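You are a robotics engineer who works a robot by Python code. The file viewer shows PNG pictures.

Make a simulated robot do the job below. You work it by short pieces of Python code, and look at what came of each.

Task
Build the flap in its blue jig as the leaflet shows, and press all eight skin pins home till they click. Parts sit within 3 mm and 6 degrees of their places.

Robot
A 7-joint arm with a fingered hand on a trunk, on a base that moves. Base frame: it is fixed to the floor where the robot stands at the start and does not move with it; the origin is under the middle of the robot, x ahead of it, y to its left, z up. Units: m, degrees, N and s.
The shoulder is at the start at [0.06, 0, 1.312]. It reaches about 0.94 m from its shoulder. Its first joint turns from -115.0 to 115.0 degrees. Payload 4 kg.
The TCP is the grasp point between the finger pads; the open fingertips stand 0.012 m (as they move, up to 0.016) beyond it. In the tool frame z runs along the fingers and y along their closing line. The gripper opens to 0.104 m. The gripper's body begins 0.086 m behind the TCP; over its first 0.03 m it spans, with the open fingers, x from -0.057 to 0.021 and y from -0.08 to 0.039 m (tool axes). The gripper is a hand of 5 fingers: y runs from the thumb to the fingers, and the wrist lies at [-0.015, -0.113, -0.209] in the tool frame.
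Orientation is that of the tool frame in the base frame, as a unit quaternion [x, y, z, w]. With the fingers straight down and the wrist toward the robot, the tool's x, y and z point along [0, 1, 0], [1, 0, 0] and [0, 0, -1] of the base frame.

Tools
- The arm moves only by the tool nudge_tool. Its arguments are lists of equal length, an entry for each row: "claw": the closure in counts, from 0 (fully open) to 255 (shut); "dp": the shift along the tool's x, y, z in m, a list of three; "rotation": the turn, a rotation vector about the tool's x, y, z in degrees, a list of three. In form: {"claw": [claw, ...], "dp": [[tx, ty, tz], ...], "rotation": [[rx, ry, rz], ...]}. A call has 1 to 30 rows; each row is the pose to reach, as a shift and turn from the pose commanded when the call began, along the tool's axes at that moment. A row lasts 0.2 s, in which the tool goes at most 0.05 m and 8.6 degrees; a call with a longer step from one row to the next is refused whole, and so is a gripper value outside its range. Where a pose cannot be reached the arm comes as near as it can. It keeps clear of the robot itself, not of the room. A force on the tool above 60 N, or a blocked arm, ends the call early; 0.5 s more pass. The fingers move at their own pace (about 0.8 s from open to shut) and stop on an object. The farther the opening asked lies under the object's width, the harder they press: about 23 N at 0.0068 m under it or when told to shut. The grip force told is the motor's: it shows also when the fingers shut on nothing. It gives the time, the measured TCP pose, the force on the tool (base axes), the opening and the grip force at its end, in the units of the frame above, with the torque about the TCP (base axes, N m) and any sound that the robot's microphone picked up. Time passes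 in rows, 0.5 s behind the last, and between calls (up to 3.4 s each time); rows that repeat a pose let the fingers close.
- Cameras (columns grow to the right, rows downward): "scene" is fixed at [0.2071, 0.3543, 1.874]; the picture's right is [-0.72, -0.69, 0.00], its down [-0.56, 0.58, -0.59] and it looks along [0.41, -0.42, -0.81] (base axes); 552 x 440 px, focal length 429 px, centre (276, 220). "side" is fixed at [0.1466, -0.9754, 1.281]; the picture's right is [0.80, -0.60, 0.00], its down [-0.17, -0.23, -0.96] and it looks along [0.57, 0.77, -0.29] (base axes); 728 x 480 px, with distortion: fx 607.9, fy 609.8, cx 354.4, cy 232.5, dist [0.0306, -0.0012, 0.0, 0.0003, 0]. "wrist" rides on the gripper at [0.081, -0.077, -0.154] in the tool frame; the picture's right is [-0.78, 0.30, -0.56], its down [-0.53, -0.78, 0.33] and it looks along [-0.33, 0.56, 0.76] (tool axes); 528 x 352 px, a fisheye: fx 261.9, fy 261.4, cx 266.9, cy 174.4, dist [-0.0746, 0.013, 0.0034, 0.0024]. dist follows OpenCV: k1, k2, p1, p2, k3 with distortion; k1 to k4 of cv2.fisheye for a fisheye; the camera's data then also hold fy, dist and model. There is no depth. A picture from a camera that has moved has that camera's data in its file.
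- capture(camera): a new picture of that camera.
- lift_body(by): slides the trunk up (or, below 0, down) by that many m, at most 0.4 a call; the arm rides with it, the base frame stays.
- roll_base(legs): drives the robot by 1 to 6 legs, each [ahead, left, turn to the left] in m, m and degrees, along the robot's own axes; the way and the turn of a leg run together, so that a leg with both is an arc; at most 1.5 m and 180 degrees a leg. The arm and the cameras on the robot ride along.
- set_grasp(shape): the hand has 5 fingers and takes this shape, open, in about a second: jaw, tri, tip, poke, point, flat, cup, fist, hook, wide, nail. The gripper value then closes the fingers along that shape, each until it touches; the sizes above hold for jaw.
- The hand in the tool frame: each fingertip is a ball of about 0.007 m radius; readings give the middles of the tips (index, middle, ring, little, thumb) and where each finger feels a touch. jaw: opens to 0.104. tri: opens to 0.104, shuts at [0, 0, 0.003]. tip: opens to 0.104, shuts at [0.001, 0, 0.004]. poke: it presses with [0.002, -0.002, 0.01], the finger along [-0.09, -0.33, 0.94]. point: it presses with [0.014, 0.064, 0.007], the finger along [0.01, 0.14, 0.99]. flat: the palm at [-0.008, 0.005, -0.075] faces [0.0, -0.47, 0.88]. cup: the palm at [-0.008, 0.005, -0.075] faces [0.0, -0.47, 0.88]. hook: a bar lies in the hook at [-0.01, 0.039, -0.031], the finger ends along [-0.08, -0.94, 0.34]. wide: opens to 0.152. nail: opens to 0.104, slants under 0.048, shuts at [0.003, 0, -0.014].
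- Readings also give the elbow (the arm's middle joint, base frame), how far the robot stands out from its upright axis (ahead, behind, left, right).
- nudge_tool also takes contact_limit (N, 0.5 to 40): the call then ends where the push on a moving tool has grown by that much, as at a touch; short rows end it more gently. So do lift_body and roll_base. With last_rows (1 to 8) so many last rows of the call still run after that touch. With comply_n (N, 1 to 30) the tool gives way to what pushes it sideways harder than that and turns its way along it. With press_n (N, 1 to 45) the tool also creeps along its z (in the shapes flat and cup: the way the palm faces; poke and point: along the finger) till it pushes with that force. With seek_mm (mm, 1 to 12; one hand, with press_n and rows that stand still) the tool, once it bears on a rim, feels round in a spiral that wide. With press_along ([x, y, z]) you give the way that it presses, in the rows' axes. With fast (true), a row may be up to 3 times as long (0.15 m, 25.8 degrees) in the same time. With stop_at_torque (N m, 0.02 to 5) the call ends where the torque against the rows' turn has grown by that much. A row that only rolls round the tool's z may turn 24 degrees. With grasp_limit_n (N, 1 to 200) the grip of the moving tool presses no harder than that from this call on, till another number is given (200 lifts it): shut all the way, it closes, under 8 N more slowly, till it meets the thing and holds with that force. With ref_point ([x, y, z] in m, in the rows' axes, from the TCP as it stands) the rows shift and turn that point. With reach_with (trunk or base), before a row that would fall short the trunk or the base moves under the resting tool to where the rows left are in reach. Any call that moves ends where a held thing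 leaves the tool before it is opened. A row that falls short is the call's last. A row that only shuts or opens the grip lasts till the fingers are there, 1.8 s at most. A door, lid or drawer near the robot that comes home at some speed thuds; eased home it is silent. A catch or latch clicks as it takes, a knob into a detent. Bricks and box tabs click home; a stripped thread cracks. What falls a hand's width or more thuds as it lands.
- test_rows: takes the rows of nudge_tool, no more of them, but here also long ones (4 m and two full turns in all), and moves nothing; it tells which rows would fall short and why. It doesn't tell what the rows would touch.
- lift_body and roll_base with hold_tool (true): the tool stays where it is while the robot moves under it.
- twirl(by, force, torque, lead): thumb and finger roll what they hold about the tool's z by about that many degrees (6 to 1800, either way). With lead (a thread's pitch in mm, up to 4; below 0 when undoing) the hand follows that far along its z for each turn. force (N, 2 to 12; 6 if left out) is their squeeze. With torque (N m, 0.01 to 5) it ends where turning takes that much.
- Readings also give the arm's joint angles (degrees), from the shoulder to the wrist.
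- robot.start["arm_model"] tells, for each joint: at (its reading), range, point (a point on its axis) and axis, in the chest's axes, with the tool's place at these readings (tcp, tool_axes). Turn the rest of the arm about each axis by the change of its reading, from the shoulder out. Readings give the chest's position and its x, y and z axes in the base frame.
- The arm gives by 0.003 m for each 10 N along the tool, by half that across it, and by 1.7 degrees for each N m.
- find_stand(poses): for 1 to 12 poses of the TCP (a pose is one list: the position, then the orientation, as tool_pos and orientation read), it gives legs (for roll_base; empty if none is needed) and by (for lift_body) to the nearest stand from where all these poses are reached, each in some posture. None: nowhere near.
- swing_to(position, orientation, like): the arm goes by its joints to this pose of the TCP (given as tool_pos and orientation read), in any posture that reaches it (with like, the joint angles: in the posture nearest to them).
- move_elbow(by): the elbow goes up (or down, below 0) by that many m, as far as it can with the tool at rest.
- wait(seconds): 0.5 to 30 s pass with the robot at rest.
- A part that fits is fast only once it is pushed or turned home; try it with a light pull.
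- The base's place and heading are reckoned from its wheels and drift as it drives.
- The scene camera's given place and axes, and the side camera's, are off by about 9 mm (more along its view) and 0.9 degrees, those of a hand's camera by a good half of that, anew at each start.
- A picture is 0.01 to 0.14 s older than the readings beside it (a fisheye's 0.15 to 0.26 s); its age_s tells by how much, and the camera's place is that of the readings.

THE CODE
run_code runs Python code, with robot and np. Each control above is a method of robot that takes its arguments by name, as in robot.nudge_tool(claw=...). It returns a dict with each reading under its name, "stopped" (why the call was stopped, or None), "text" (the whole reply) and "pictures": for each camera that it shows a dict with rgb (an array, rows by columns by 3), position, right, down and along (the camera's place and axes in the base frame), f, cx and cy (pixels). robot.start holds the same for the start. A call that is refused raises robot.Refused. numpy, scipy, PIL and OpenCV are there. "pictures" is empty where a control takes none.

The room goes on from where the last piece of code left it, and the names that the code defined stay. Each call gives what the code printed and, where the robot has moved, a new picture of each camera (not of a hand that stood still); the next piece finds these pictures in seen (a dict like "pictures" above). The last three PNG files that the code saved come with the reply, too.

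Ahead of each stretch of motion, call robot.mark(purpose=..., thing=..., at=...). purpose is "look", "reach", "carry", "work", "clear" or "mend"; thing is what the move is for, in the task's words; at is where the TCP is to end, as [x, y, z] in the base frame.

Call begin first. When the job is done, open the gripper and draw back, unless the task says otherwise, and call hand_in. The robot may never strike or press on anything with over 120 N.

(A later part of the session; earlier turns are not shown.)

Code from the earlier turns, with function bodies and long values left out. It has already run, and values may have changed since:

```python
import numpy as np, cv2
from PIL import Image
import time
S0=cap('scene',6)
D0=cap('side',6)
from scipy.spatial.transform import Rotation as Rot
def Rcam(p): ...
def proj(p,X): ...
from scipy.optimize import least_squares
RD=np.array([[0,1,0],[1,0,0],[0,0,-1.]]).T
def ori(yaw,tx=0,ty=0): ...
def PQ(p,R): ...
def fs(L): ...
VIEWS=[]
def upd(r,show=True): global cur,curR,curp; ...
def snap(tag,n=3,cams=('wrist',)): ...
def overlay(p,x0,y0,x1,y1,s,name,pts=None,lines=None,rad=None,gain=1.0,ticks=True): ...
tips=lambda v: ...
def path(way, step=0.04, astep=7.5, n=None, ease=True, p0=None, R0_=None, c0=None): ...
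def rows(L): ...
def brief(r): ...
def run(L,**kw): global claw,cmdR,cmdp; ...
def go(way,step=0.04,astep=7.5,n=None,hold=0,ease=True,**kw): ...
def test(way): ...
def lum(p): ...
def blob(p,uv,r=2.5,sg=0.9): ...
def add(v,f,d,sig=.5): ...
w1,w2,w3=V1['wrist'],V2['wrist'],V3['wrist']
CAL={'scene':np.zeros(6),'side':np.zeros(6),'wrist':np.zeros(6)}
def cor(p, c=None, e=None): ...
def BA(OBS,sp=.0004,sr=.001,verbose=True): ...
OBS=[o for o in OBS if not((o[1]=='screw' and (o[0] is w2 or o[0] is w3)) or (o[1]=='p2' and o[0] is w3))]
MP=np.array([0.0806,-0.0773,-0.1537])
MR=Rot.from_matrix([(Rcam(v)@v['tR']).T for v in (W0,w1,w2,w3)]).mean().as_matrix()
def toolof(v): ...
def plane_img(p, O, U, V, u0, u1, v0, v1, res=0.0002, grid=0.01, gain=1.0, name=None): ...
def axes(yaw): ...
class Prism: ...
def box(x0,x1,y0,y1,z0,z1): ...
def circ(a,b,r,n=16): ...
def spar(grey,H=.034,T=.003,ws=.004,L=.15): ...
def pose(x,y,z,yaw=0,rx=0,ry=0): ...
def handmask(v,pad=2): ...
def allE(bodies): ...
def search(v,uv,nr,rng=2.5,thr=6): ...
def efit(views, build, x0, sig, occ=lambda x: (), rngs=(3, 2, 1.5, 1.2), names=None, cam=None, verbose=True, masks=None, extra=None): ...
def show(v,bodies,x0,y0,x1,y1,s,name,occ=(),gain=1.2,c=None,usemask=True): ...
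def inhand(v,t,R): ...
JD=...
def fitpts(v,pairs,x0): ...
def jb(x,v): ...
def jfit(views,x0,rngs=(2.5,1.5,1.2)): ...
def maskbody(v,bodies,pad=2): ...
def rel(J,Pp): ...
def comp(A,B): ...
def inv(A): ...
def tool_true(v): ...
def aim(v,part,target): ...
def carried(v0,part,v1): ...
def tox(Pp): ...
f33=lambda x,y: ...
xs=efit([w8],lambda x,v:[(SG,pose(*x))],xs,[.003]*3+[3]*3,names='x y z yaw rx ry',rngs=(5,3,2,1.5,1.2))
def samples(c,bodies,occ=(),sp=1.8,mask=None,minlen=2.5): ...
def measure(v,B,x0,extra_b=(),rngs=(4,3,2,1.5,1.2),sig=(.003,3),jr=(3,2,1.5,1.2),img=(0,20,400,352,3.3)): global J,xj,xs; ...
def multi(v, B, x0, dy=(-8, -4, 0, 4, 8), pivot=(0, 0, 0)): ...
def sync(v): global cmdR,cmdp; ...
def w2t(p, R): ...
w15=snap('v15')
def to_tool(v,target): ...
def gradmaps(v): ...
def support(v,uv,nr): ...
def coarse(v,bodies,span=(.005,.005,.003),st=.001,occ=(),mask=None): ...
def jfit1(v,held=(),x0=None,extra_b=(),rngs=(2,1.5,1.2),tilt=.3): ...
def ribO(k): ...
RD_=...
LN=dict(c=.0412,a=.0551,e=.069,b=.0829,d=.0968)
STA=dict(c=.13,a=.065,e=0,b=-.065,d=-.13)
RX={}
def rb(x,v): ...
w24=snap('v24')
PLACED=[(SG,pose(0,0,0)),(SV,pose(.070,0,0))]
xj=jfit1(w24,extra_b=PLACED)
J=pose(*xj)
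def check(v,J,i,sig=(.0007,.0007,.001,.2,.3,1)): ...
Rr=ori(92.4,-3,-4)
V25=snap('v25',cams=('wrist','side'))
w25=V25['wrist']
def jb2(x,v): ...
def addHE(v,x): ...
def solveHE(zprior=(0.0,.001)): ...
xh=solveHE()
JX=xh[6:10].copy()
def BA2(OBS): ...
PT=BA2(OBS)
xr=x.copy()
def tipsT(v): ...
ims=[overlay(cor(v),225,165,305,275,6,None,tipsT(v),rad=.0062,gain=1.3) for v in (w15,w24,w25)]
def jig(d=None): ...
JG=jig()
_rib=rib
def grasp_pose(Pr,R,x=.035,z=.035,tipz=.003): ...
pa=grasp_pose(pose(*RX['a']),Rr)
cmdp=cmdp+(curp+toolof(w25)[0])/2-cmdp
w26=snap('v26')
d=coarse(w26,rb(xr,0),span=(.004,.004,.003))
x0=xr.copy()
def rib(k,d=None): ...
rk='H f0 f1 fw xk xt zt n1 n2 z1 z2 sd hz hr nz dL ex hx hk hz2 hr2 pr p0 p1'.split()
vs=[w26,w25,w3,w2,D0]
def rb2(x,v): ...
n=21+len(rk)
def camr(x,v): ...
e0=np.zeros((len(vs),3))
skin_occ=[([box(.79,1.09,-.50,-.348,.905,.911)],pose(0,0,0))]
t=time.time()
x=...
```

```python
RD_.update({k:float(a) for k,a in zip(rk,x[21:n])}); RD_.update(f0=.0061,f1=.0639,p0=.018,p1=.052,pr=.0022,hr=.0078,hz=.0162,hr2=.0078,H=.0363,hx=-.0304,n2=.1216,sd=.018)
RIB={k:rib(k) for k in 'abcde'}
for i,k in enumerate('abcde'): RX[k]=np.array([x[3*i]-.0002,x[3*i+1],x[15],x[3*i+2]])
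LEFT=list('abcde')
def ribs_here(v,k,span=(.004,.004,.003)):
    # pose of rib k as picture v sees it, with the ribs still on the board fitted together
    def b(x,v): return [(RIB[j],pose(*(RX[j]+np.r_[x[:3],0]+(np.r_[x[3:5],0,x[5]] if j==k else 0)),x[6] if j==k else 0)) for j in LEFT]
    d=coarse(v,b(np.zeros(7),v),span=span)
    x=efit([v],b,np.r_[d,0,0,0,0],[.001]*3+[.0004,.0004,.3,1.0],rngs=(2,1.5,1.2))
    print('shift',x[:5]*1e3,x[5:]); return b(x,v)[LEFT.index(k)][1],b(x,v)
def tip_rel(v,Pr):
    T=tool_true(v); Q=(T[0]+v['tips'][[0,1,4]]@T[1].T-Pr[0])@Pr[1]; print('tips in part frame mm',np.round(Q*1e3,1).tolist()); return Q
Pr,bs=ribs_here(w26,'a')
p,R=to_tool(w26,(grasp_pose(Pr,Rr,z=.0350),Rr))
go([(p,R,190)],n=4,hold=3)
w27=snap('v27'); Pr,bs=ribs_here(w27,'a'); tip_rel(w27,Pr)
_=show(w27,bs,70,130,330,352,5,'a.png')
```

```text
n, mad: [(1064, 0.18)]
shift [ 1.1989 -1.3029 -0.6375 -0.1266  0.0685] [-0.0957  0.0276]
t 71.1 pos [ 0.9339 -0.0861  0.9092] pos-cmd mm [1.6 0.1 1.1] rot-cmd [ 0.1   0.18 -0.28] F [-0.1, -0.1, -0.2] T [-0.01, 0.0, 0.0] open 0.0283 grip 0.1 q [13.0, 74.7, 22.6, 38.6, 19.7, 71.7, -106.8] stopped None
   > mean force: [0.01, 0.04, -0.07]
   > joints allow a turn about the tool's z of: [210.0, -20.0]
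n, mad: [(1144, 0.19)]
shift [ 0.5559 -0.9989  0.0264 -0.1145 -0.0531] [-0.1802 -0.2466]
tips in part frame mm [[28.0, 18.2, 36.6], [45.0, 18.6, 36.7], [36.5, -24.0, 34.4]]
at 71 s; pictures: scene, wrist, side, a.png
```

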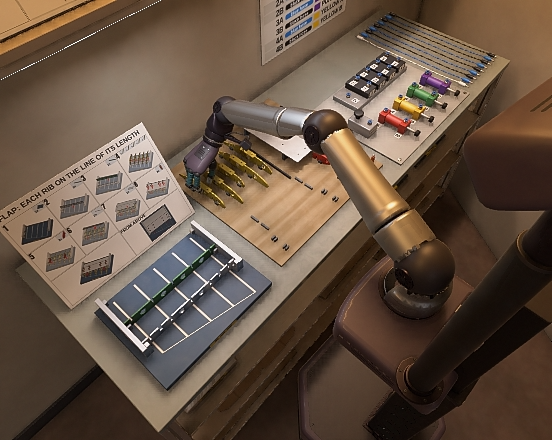

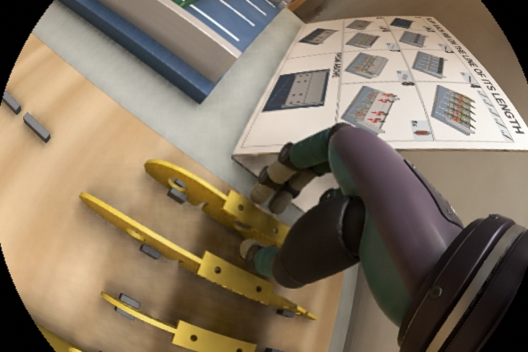

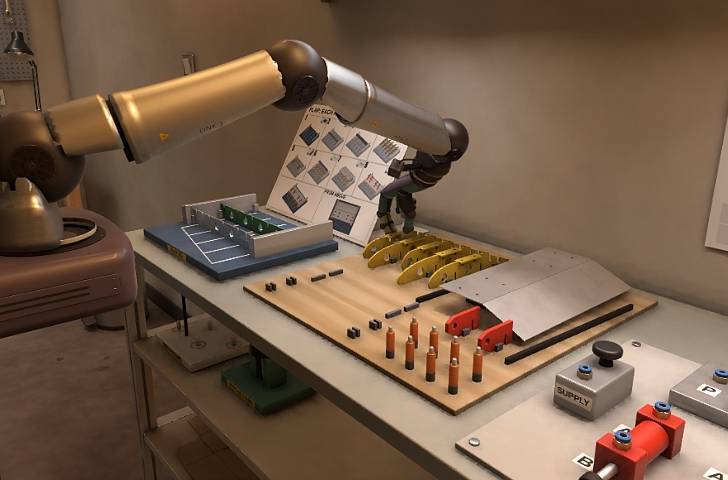

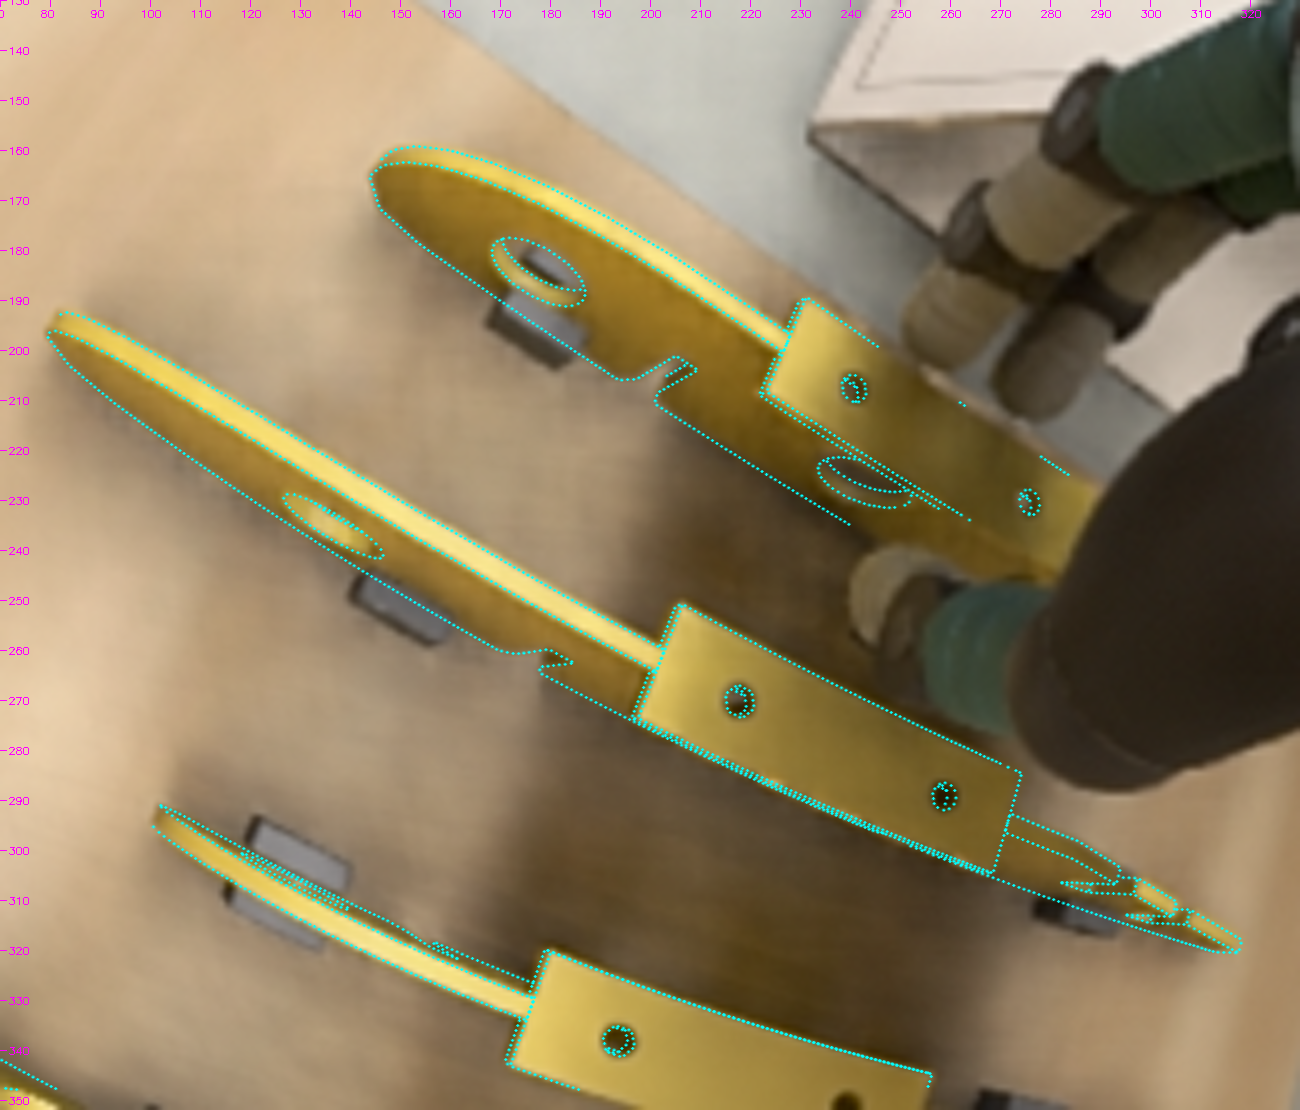

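```python
Rr=ori(92.3,-1.5,-4)
p,R=to_tool(w27,(grasp_pose(Pr,Rr,z=.0346,tipz=.0034),Rr)); print((p-cmdp)*1e3)
run([((p+cmdp)/2,R,190),(p,R,192),(p,R,200)]+[(p,R,255)]*4,grasp_limit_n=10)
w28=snap('v28'); Pr,bs=ribs_here(w28,'a'); tip_rel(w28,Pr); print(cur['fingertips'])
_=show(w28,bs,120,140,330,300,6,'a.png')
```

```text
[-1.5077  2.3423 -1.2903]
t 73.7 pos [ 0.9318 -0.0854  0.9066] pos-cmd mm [ 1.1 -1.6 -0.2] rot-cmd [ 0.17  0.02 -0.28] F [-0.3, -0.1, 0.7] T [0.0, 0.05, -0.01] open 0.0133 grip 10.1 q [12.3, 73.9, 21.9, 40.0, 18.9, 70.4, -106.2] stopped None
   > mean force: [0.08, 0.03, -0.06]
   > touch: [[0.0082, 0.0082, 0.0028], [-0.0095, 0.0089, 0.0029], -, -, [-0.0004, -0.0075, 0.0031]]
   > joints allow a turn about the tool's z of: [210.0, -20.0]
n, mad: [(1032, 0.19)]
shift [ 0.0115 -0.3032 -1.0787  0.2574  0.6103] [-0.4244  0.8116]
tips in part frame mm [[26.0, 12.1, 31.2], [42.3, 13.5, 32.3], [34.1, -14.1, 32.6]]
[[0.0077, 0.012, 0.0043], [-0.0087, 0.0133, 0.0044], [-0.0253, -0.0078, -0.0627], [-0.0355, -0.0068, -0.0668], [-0.0003, -0.0142, 0.0031]]
at 74 s; pictures: scene, wrist, side, a.png
```

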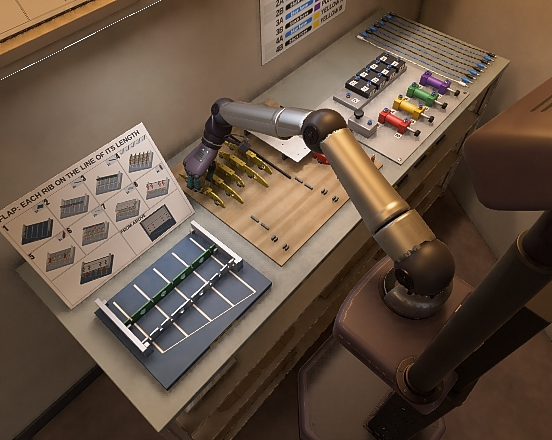

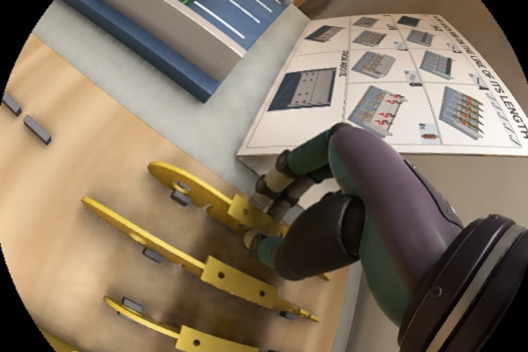

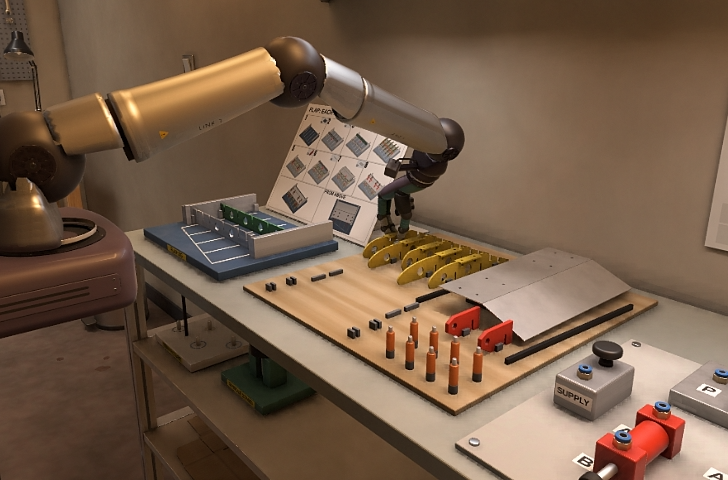

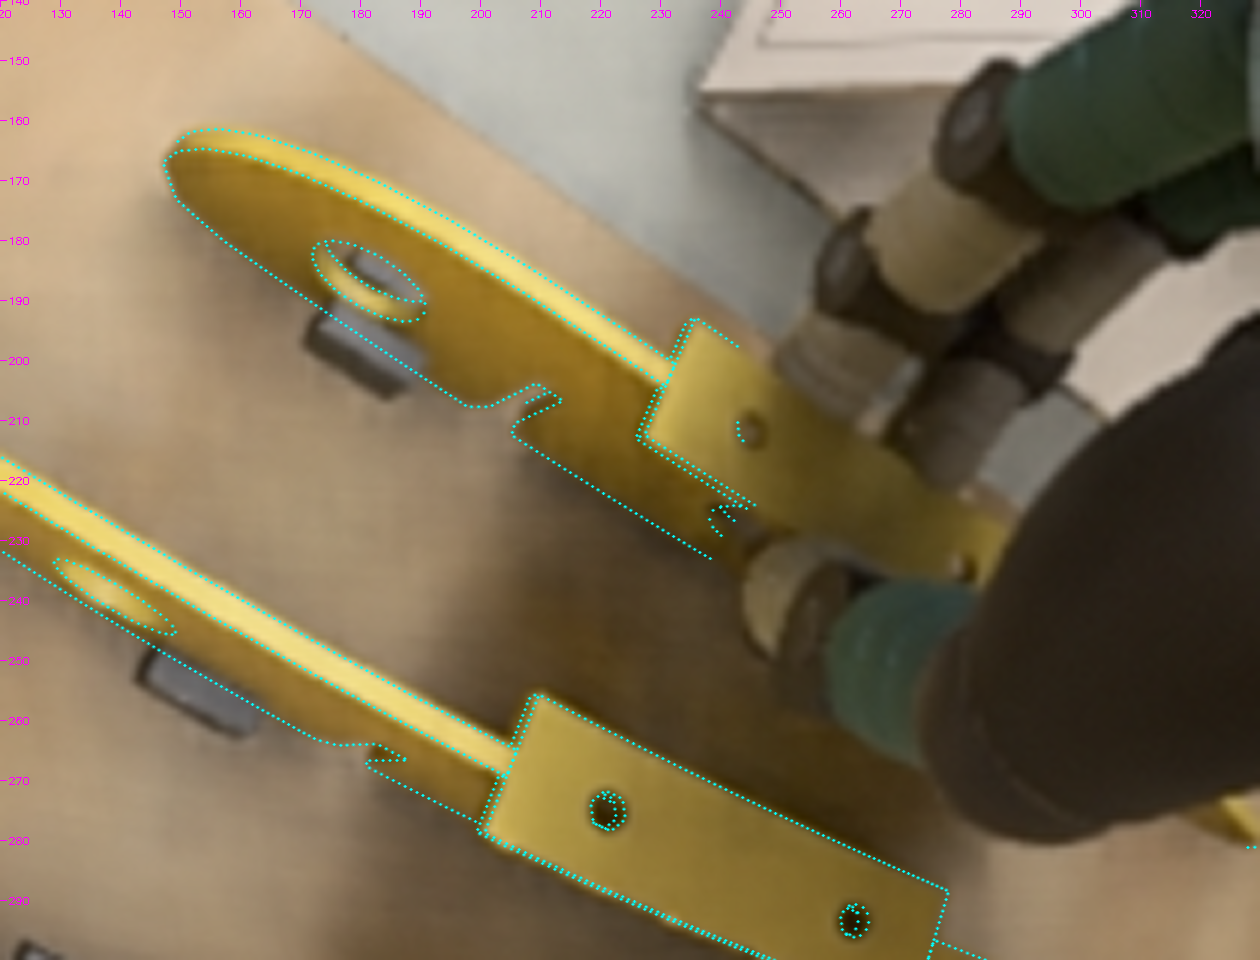

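```python
def carry_rib(k,v,Pr,hz=.044):
    tgt=comp(pose(*JX),pose(0,STA[k],hz)); p,R=aim(v,Pr,tgt); p0=cmdp.copy()
    robot.mark(purpose='carry',thing='rib for line %d'%(3-round(STA[k]/.065)),at=[float(a) for a in p-[0,0,hz]])
    L=path([(p0+[0,0,.016],None)],step=.008,ease=False)
    L+=path([(p0+[-.004,0,.045],None),([.83,p0[1],p0[2]+.075],None),([.755,max(p0[1]+.03,-.06),p0[2]+.08],None),(p+[.005,-.04,.018],R),(p,R)],p0=L[-1][0],step=.04)
    return run(L+[L[-1]]*3)
carry_rib('a',w28,Pr); LEFT.remove('a')
w29=snap('v29'); print(cur['fingertips'],cur['elbow'])
def track(v0,P0,v,B,span=(.003,.003,.002)):
    x0=tox(carried(v0,P0,v)); x0[:3]+=coarse(v,[(B,pose(*x0))],span=span); return x0
t,e=measure(w29,RIB['a'],track(w28,Pr,w29,RIB['a']),extra_b=PLACED,jr=(2,1.5,1.2),rngs=(3,2,1.5,1.2))
```

```text
t 78.6 pos [0.7062 0.2448 0.9635] pos-cmd mm [ 2.2  0.3 -0.3] rot-cmd [-0.31 -0.11 -0.05] F [-0.2, 0.7, 0.5] T [0.0, -0.02, -0.01] open 0.0046 grip 10.6 q [-15.1, 46.4, 25.9, 86.2, 25.2, 31.5, -83.9] stopped None
   > mean force: [0.15, 0.07, -0.29]
   > touch: [[0.0077, 0.0053, -0.0046], [-0.0097, 0.0032, 0.0008], -, -, [-0.0014, -0.0036, -0.0034]]
   > joints allow a turn about the tool's z of: [230.0, -130.0]
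[[0.0082, 0.0068, 0.0034], [-0.0086, 0.0062, 0.0034], [-0.0247, -0.0043, -0.0649], [-0.0371, -0.0054, -0.07], [-0.0014, -0.0062, 0.0023]] [0.5237, -0.08, 1.3849]
n, mad: [(93, 0.11)]
x 0.6738(0.0005), y 0.2446(0.0007), z 0.9294(0.0015), yaw 0.9912(0.2567), rx 1.7851(0.4313), ry 0.5594(0.4998)
n, mad: [(1980, 0.18)]
jx 0.6731(0.0000), jy 0.1767(0.0000), jz 0.8832(0.0001), jyaw 2.3161(0.0196), rx -0.3146(0.0551), ry 0.2697(0.0470)
in jig frame: mm [ 3.17 67.56 46.6 ] yaw,ry,rx [-1.32  0.3   2.11]
in hand (array([0.0333, 0.0024, 0.032 ]), array([ 2.5501,  4.5099, 92.1904]))
at 79 s; pictures: scene, wrist, side, a.png
```

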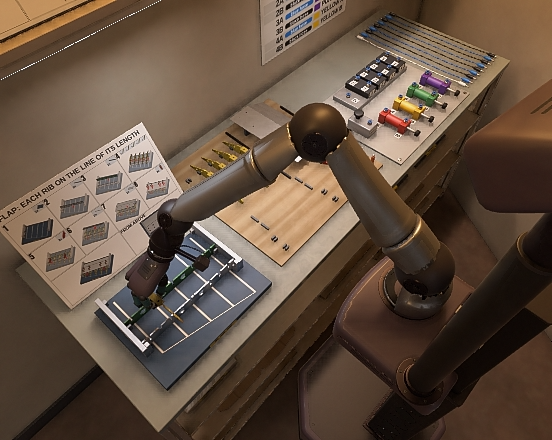

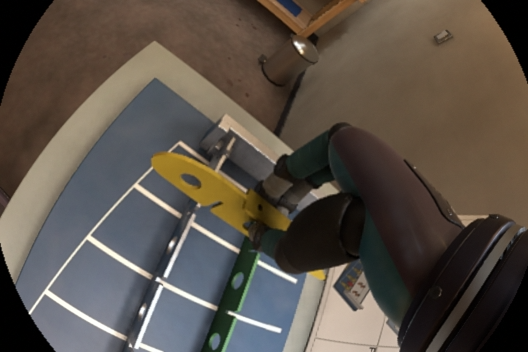

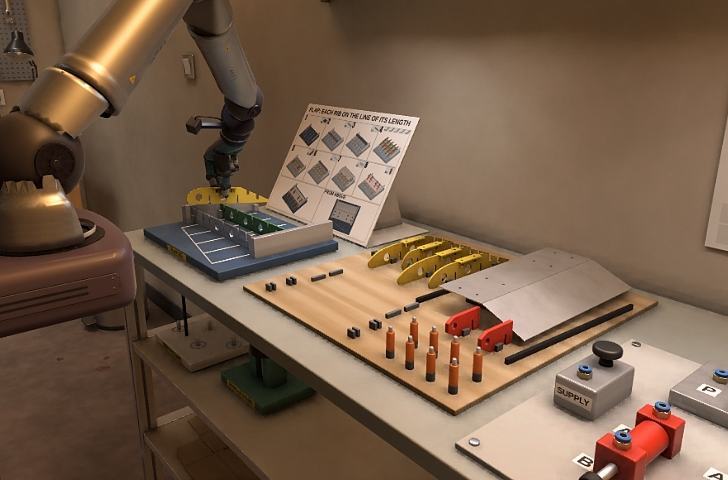

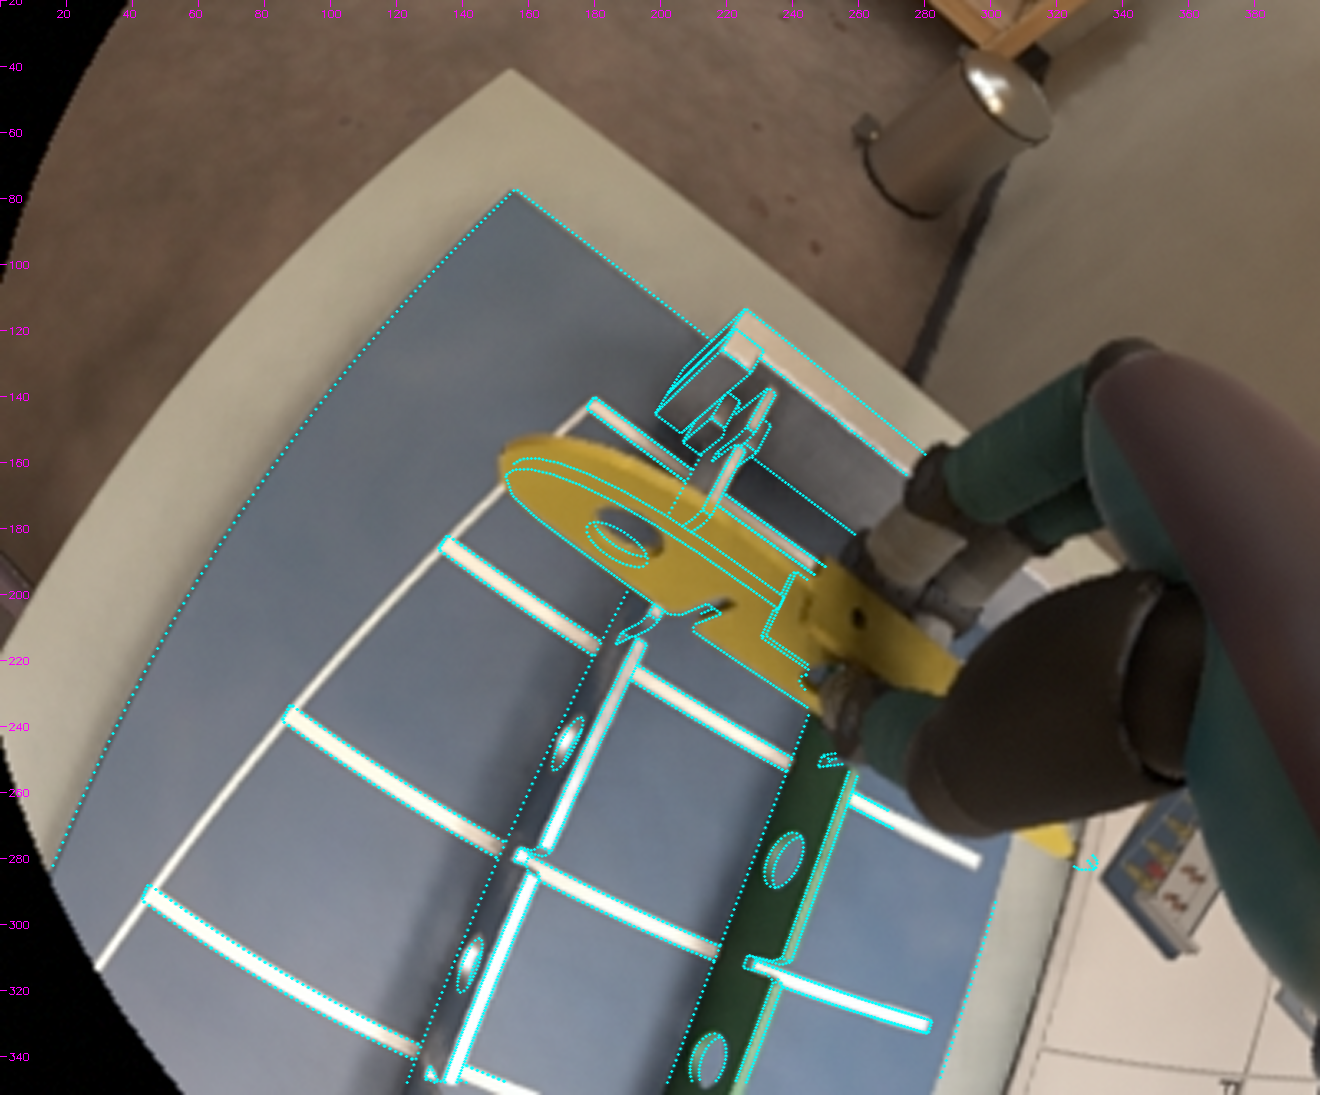

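```python
x=fitpts(w29,[((.018,0,.0363),f33(858,617)),((.006,.008,.0363),f33(826,557)),((RD_['hx']-RD_['hk']*(LN['a']-.069),-.0015,.0151),f33(630,535)),((0,-.0015,.018),f33(729,603)),((.155,0,.003),f33(1075,851)),((-.054,0,.009),f33(499,463))],xs)
t,e=measure(w29,RIB['a'],x,extra_b=PLACED,jr=(2,1.5,1.2),rngs=(3,2,1.5,1.2),img=(130,130,350,300,6)); tip_rel(w29,pose(*xs))
V=snap('v29s',cams=('side',))['side']
_=show(V,[(RIB['a'],pose(*xs))],170,150,290,240,10,'b.png',gain=1.4)
overlay(w29,200,160,320,260,10,'c.png',gain=1.5)
```

```text
pts res [ 0.2  0.3 -0.5 -0.8 -1.4  1.   1.   0.3 -0.1 -0.1  0.8 -0.7]
n, mad: [(225, 0.15)]
x 0.6694(0.0002), y 0.2376(0.0002), z 0.9448(0.0005), yaw 4.1410(0.2942), rx -8.4327(0.2504), ry 7.8471(0.6485)
n, mad: [(1906, 0.18)]
jx 0.6732(0.0000), jy 0.1768(0.0000), jz 0.8831(0.0001), jyaw 2.3108(0.0199), rx -0.3433(0.0563), ry 0.2403(0.0481)
in jig frame: mm [-1.6  60.63 62.07] yaw,ry,rx [ 1.87  7.6  -8.09]
in hand (array([ 0.037 , -0.0042,  0.0162]), array([16.1253,  2.1904, 87.6498]))
tips in part frame mm [[25.8, 7.6, 19.9], [42.2, 6.2, 23.1], [34.7, -5.9, 20.8]]
at 79 s; pictures: a.png, b.png, c.png
```

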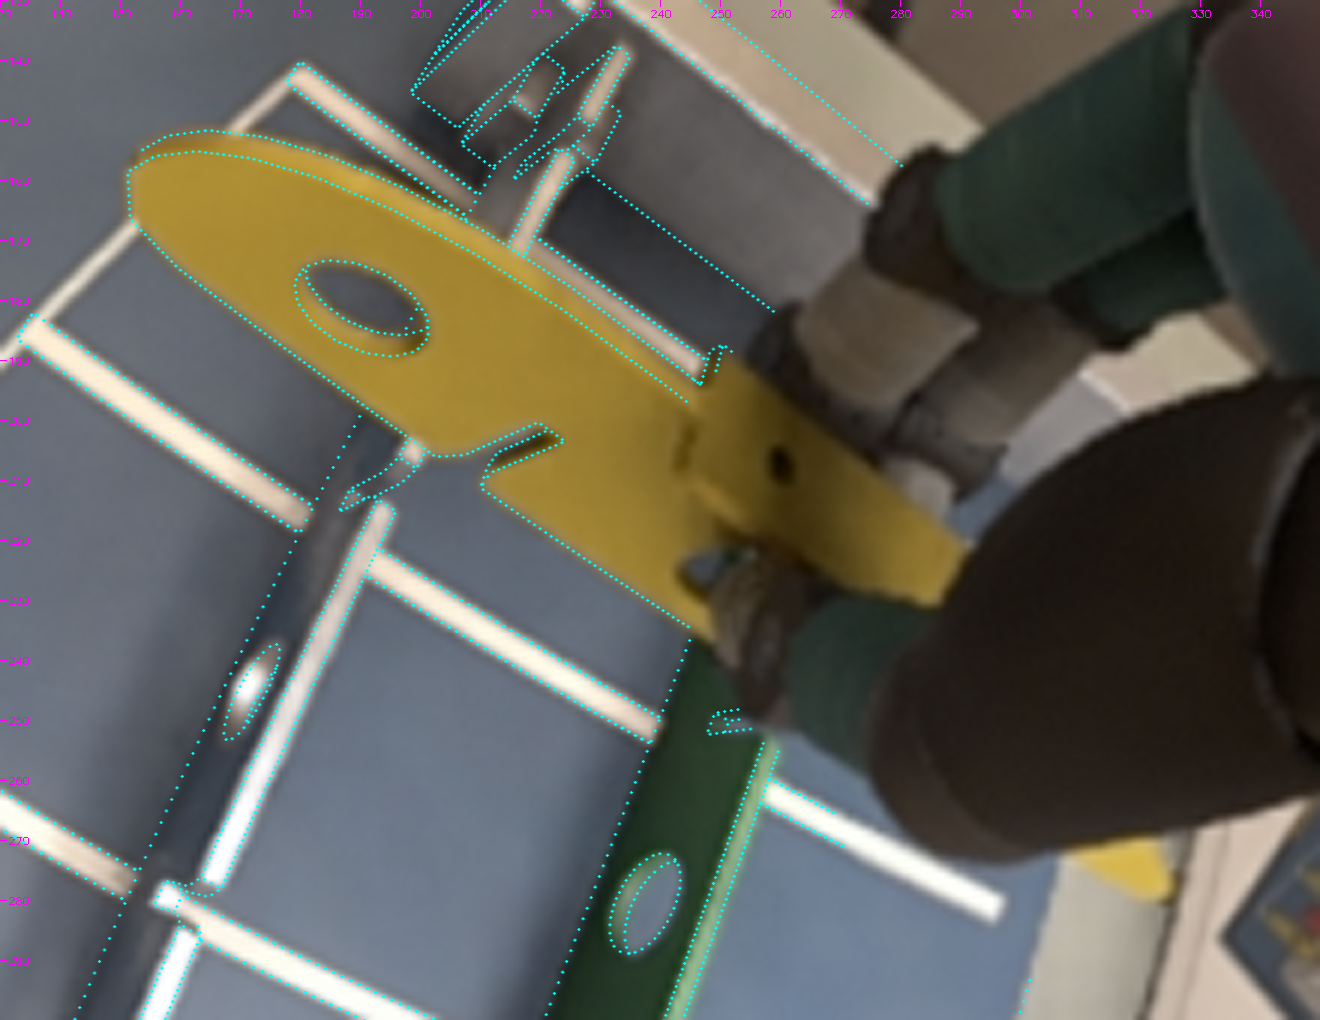

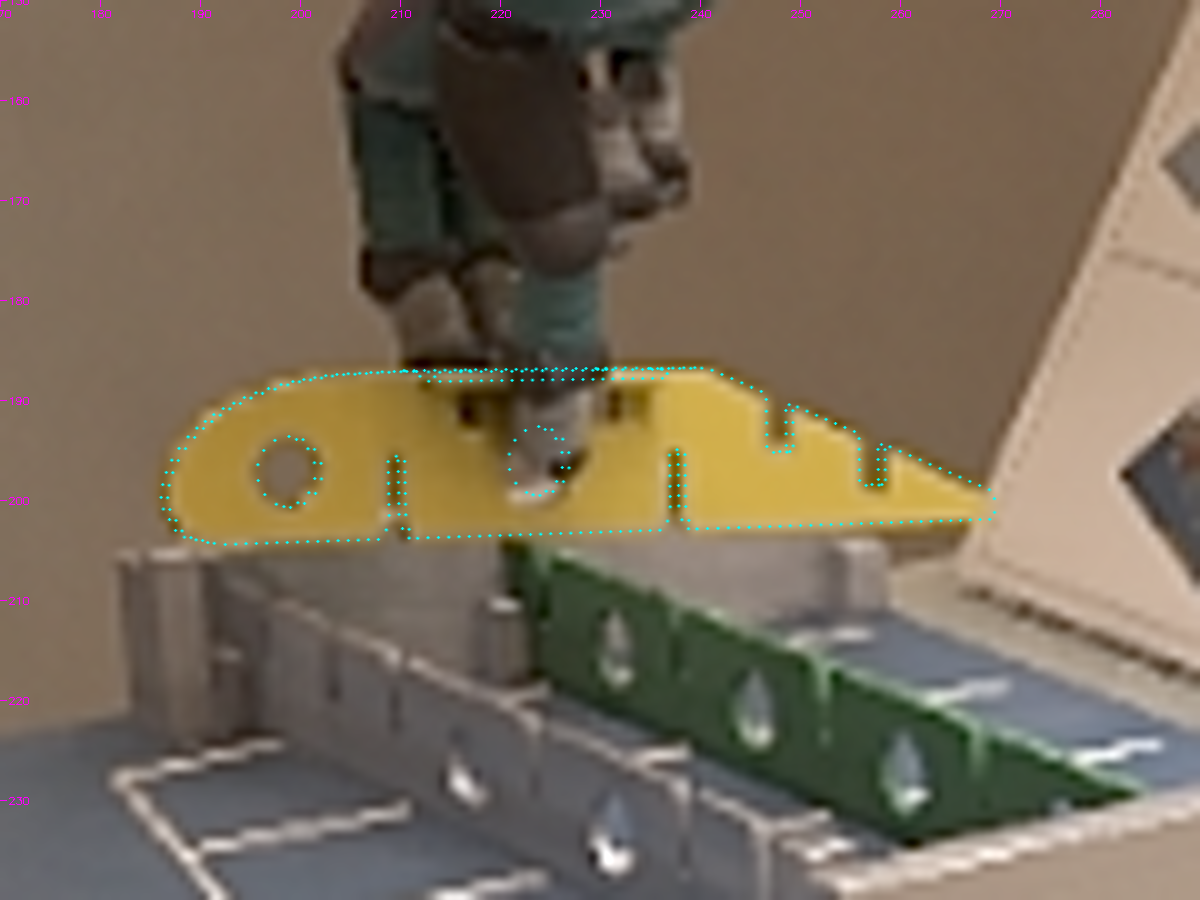

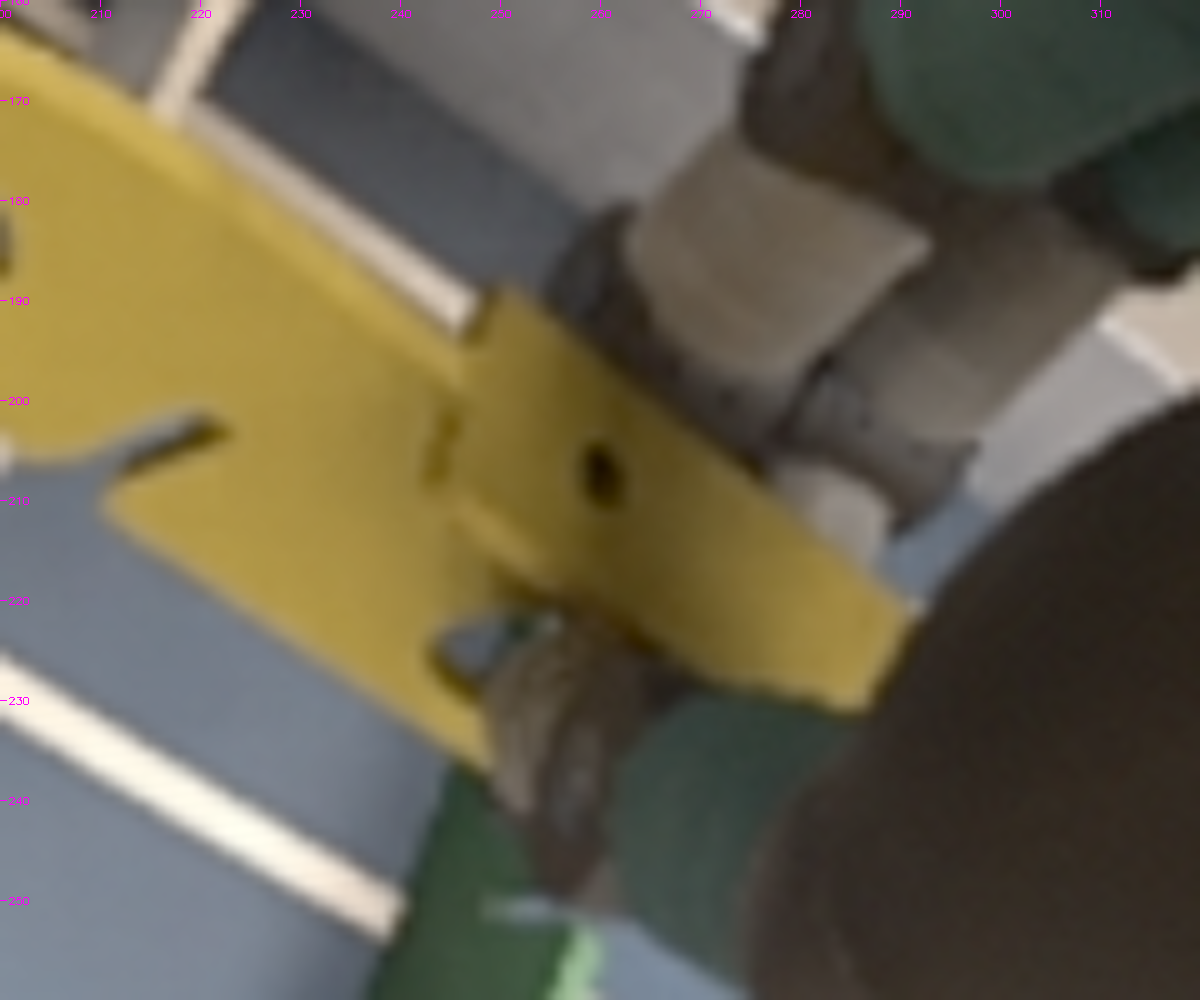

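```python
def in_jig(v,Jx):
    c=cor(v); Ji=inv(pose(*Jx)); q=dict(c); R=Ji[1]@Rcam(c).T; q.update(position=Ji[0]+Ji[1]@c['position'],right=R[:,0],down=R[:,1],along=R[:,2]); return q
def fixed_jig(v,bodies):
    return efit([v],lambda x,v:[(JG,pose(*x))]+[(B,comp(pose(*x),q)) for B,q in bodies],np.r_[JX,0,0],[.001]*3+[.1,.1,.1],names='x y z yaw rx ry',rngs=(1.5,1.2,1.2))
JF={'side':fixed_jig(V25['side'],PLACED),'scene':fixed_jig(S0,[])}
def farmask(v,w):
    m=np.zeros(v['rgb'].shape[:2],np.uint8); c=cor(v); tp,tR=toolof(w); T=w['tips']
    def seg(a,b,r):
        A,B_=proj(c,[tp+tR@a,tp+tR@b]); px=r*c['f']/np.linalg.norm(tp-c['position']); cv2.line(m,tuple(A.astype(int).tolist()),tuple(B_.astype(int).tolist()),1,int(2*px+2.5))
    for i in (0,1): k=T[i]+[0,.014,-.018]; seg(T[i],k,.008); seg(k,np.array([T[i][0],.035,-.07]),.011)
    k=T[4]+[0,-.012,-.02]; seg(T[4],k,.009); seg(k,np.array([0,-.04,-.09]),.014)
    seg(np.array([-.025,.02,-.05]),np.array([-.02,-.02,-.09]),.03); seg(np.array([-.015,-.02,-.1]),np.array([-.015,-.113,-.209]),.045); seg(MP,MP*[.2,1,1],.025)
    return m
def look(tag,cams=('wrist','side')):
    V=snap(tag,cams=cams); w=V['wrist']; w['far']=[V[c] for c in cams if c!='wrist']
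    for f in w['far']: f['mask']=farmask(f,w)
    return w
def measure2(w,B,P0,rngs=(3,2,1.5,1.2),img=(120,110,360,310,5.5),sig=(.003,4),far=True,simg=(165,165,345,270,7)):
    # P0: pose guess in the frame of picture w; result PJ in the jig frame
    global xs,xj,J,PJ
    w.pop('mask',None)
    x=efit([w],lambda x,v:[(B,pose(*x))],tox(P0),[sig[0]]*3+[sig[1]]*3,rngs=rngs,verbose=False)
    xj=jfit1(w,[(B,pose(*x))],extra_b=PLACED); J=pose(*xj)
    vs=[w]+(w.get('far',[]) if far else []); cams=[in_jig(w,xj)]+[in_jig(f,JF[f['cam']]) for f in vs[1:]]
    cam=lambda x,v:cams[[i for i,a in enumerate(vs) if a is v][0]]
    occ=[(JG,pose(0,0,0))]+PLACED
    x=efit(vs,lambda x,v:[(B,pose(*x))],tox(comp(inv(J),pose(*x))),[sig[0]]*3+[sig[1]]*3,cam=cam,occ=lambda x:occ,rngs=(2,1.5,1.2),names='x y z yaw rx ry')
    PJ=pose(*x); xs=tox(comp(J,PJ)); print('JIG mm',np.round(x[:3]*1e3,2),'yaw rx ry',np.round(x[3:],2)); T=comp(inv(tool_true(w)),pose(*xs)); print('in hand',np.round(T[0]*1e3,1),np.round(Rot.from_matrix(T[1]@RD.T).as_euler('ZYX',degrees=True),1))
    if img:
        show(w,[(B,PJ)]+occ,*img,'a.png',c=cams[0])
        if len(vs)>1: show(vs[1],[(B,PJ)],*simg,'b.png',c=cams[1],occ=occ,gain=1.3)
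    return x
w29['far']=[V]; V['mask']=farmask(V,w29)
measure2(w29,RIB['a'],pose(*xs),img=None)
p,R=aim(w29,pose(*xs),comp(J,pose(0,STA['a'],.040)))
go([(p,R)],step=.007,astep=3,hold=3)
w30=look('v30'); print(cur['fingertips'])
_=measure2(w30,RIB['a'],pose(*track(w29,pose(*xs),w30,RIB['a'])))
```

```text
n, mad: [(1177, 0.28)]
x 0.6727(0.0003), y 0.1760(0.0007), z 0.8814(0.0003), yaw 2.4206(0.0461), rx 0.1167(0.0322), ry -0.1807(0.0430)
n, mad: [(1594, 0.09)]
x 0.6737(0.0002), y 0.1779(0.0001), z 0.8818(0.0004), yaw 2.3598(0.0338), rx 0.0531(0.0719), ry -0.0574(0.0745)
n, mad: [(1903, 0.18)]
jx 0.6732(0.0000), jy 0.1768(0.0000), jz 0.8831(0.0001), jyaw 2.3108(0.0200), rx -0.3436(0.0565), ry 0.2403(0.0481)
n, mad: [(228, 0.15), (124, 0.18)]
x -0.0020(0.0001), y 0.0600(0.0001), z 0.0636(0.0003), yaw 2.1848(0.1347), rx -7.5834(0.1989), ry 8.3589(0.1783)
JIG mm [-1.96 59.96 63.6 ] yaw rx ry [ 2.18 -7.58  8.36]
in hand [37.3 -4.8 14.6] [87.  -8.1 12.7]
t 80.5 pos [0.705  0.244  0.9456] pos-cmd mm [ 1.8 -1.   0.1] rot-cmd [-0.11  0.1  -0.08] F [0.1, 0.3, 0.1] T [0.01, -0.06, -0.01] open 0.0045 grip 10.1 q [-2.6, 50.9, 41.2, 96.4, 29.8, 12.1, -99.1] stopped None
   > mean force: [-0.13, -0.14, -0.44]
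   > touch: [[0.0084, 0.0056, -0.0047], [-0.0089, 0.0032, 0.0008], -, -, [-0.0016, -0.0037, -0.0032]]
   > joints allow a turn about the tool's z of: [360.0, -150.0]
[[0.0082, 0.0068, 0.0034], [-0.0086, 0.0062, 0.0034], [-0.0247, -0.0043, -0.0649], [-0.0371, -0.0054, -0.07], [-0.0014, -0.0082, 0.002]]
n, mad: [(1665, 0.24)]
jx 0.6742(0.0000), jy 0.1772(0.0000), jz 0.8809(0.0001), jyaw 2.3505(0.0234), rx -0.2849(0.0476), ry 0.2459(0.0456)
n, mad: [(227, 0.17), (139, 0.19)]
x -0.0011(0.0002), y 0.0656(0.0002), z 0.0410(0.0003), yaw -0.2367(0.1663), rx 0.0109(0.1979), ry 0.0392(0.1754)
JIG mm [-1.09 65.63 40.96] yaw rx ry [-0.24  0.01  0.04]
in hand [37.4 -4.6 15. ] [87.1 -8.1 12.4]
at 81 s; pictures: scene, wrist, side, a.png, b.png
```

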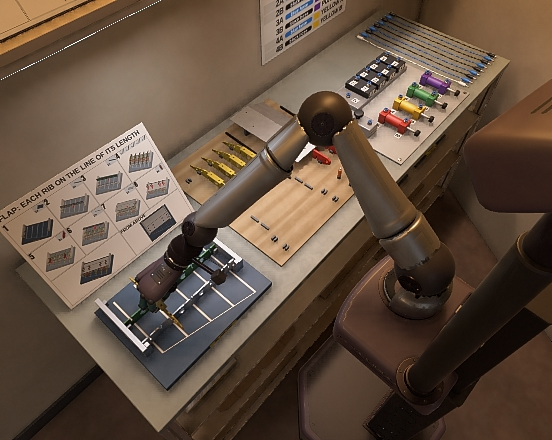

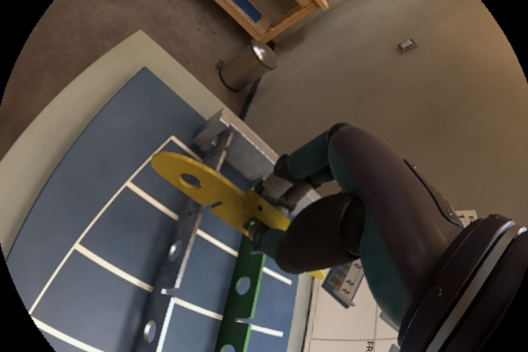

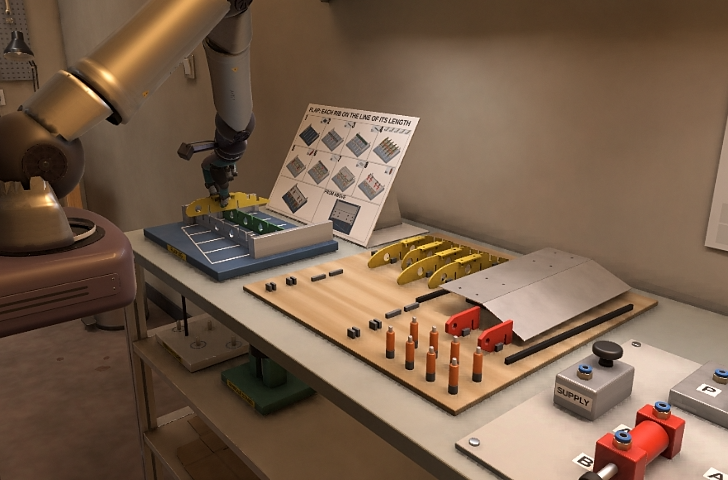

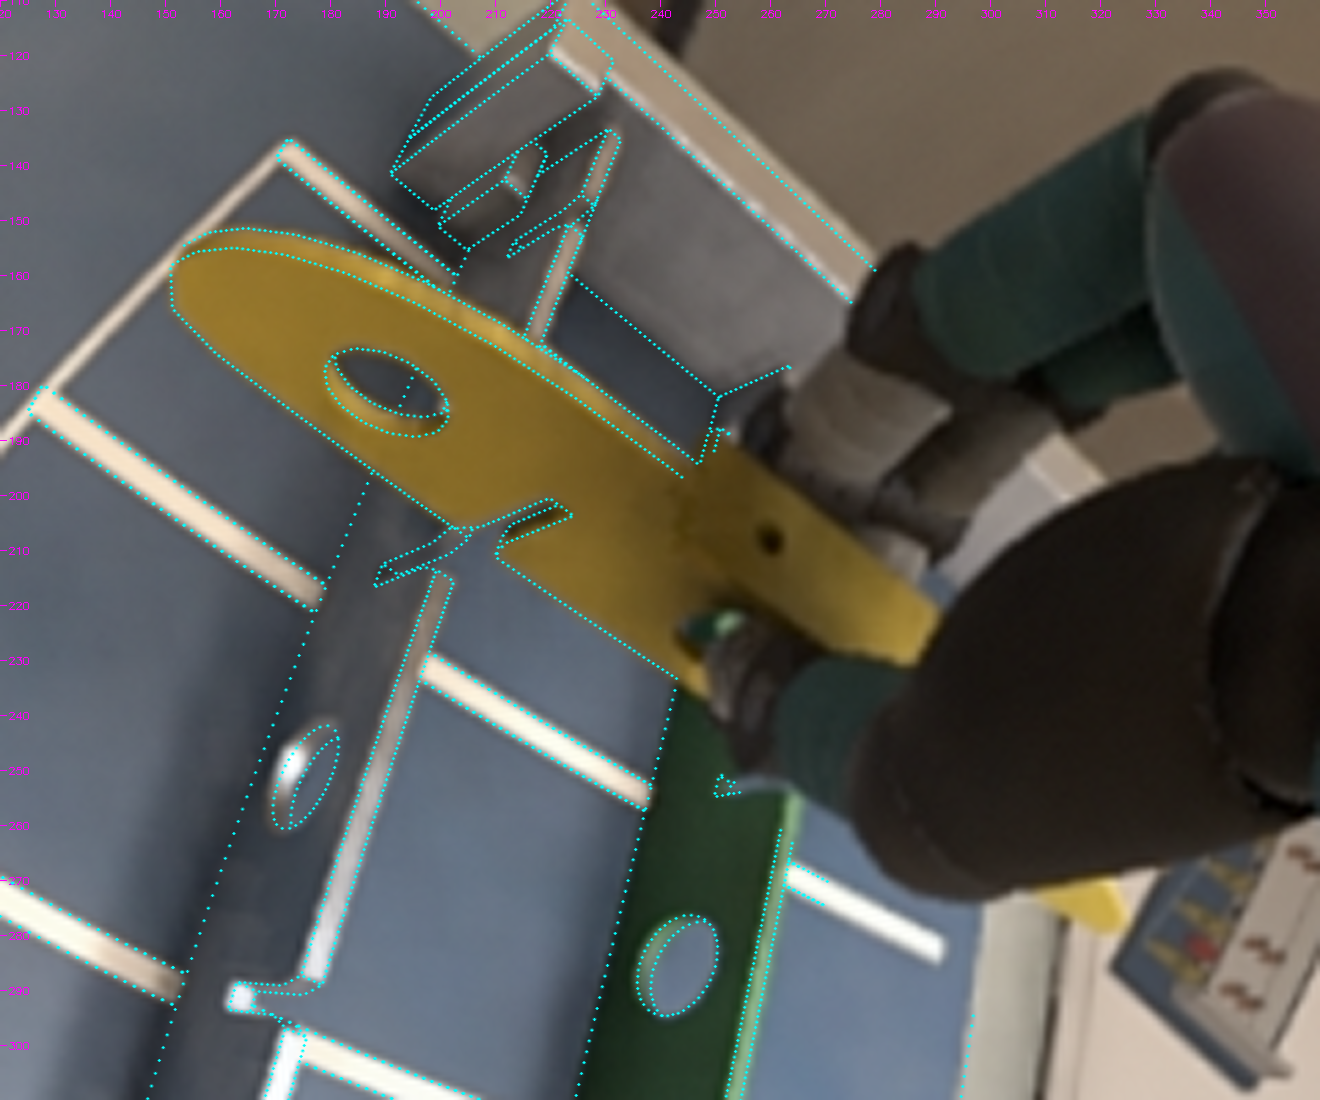

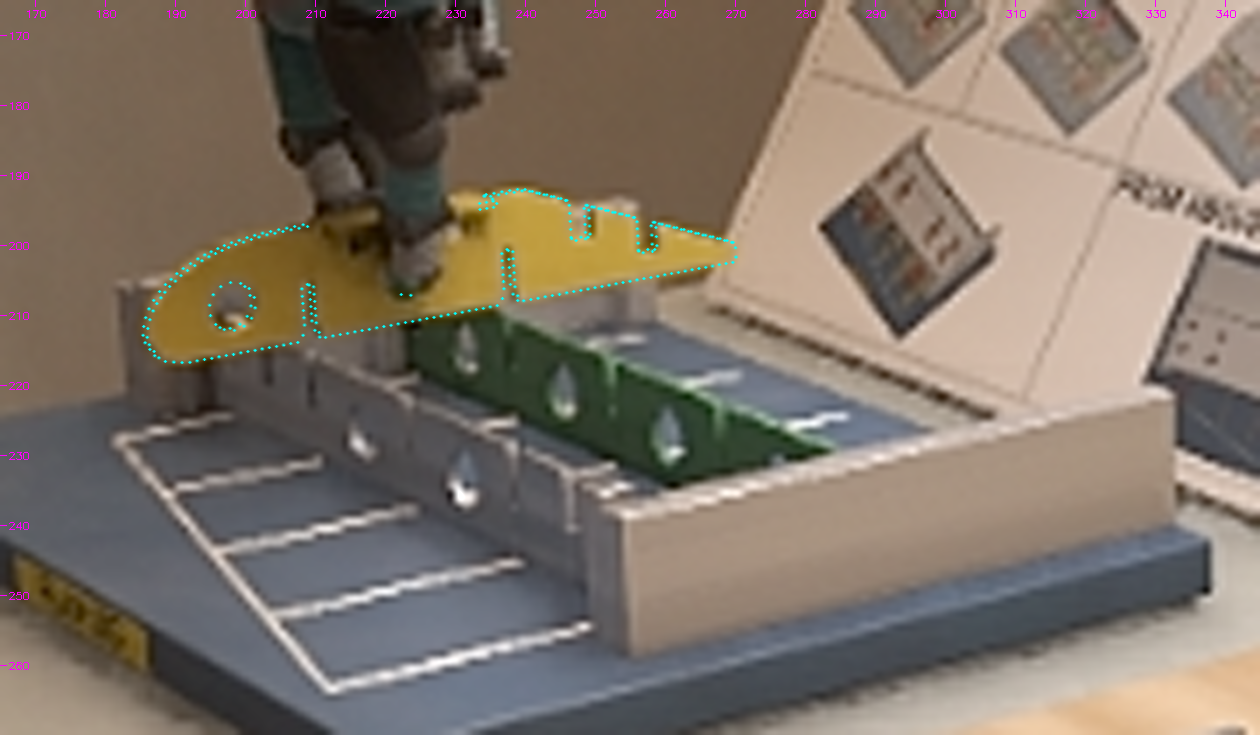

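```python
def insert(w,tx,ty,z0,z1,lim=5,yaw=0,n=9):
    p1,R=aim(w,pose(*xs),comp(J,pose(tx,ty,z0,yaw)))
    p2=p1-[0,0,z0-z1]
    L=path([(p1,R)],n=1,ease=False); L+=[L[-1]]; L+=path([(p2,R)],p0=p1,R0_=R,n=n,ease=False); L+=[L[-1]]*2
    return run(L,contact_limit=lim)
insert(w30,0,STA['a'],.039,-.002)
w31=look('v31'); print(cur['fingertips'])
_=measure2(w31,RIB['a'],pose(*track(w30,pose(*xs),w31,RIB['a'])))
```

```text
t 83.3 pos [0.7044 0.2443 0.905 ] pos-cmd mm [ 0.2 -0.2  2.4] rot-cmd [ 0.01  0.02 -0.32] F [0.2, 0.9, 3.8] T [0.01, 0.03, 0.02] open 0.0045 grip 10.0 q [-1.1, 57.9, 43.1, 96.0, 27.4, 7.7, -102.2] stopped None
   > mean force: [0.45, 0.54, 3.72]
   > touch: [[0.0085, 0.0042, -0.0028], [-0.0105, 0.0019, 0.002], -, -, [-0.0008, -0.0034, -0.0009]]
   > joints allow a turn about the tool's z of: [360.0, -150.0]
[[0.0093, 0.0067, 0.0029], [-0.0086, 0.0062, 0.0034], [-0.0247, -0.0043, -0.0649], [-0.0371, -0.0054, -0.07], [-0.0006, -0.0067, 0.0019]]
n, mad: [(1283, 0.26)]
jx 0.6730(0.0000), jy 0.1758(0.0000), jz 0.8820(0.0001), jyaw 2.2800(0.0221), rx -0.3604(0.0370), ry 0.3096(0.0332)
n, mad: [(160, 0.21), (89, 0.31)]
x 0.0001(0.0002), y 0.0652(0.0003), z -0.0010(0.0004), yaw -1.8472(0.2476), rx -0.2699(0.3437), ry -0.9403(0.2249)
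JIG mm [ 0.09 65.24 -1.02] yaw rx ry [-1.85 -0.27 -0.94]
in hand [36.6 -3.9 15.2] [88.7 -8.8 11.6]
at 83 s; pictures: scene, wrist, side, a.png, b.png
```

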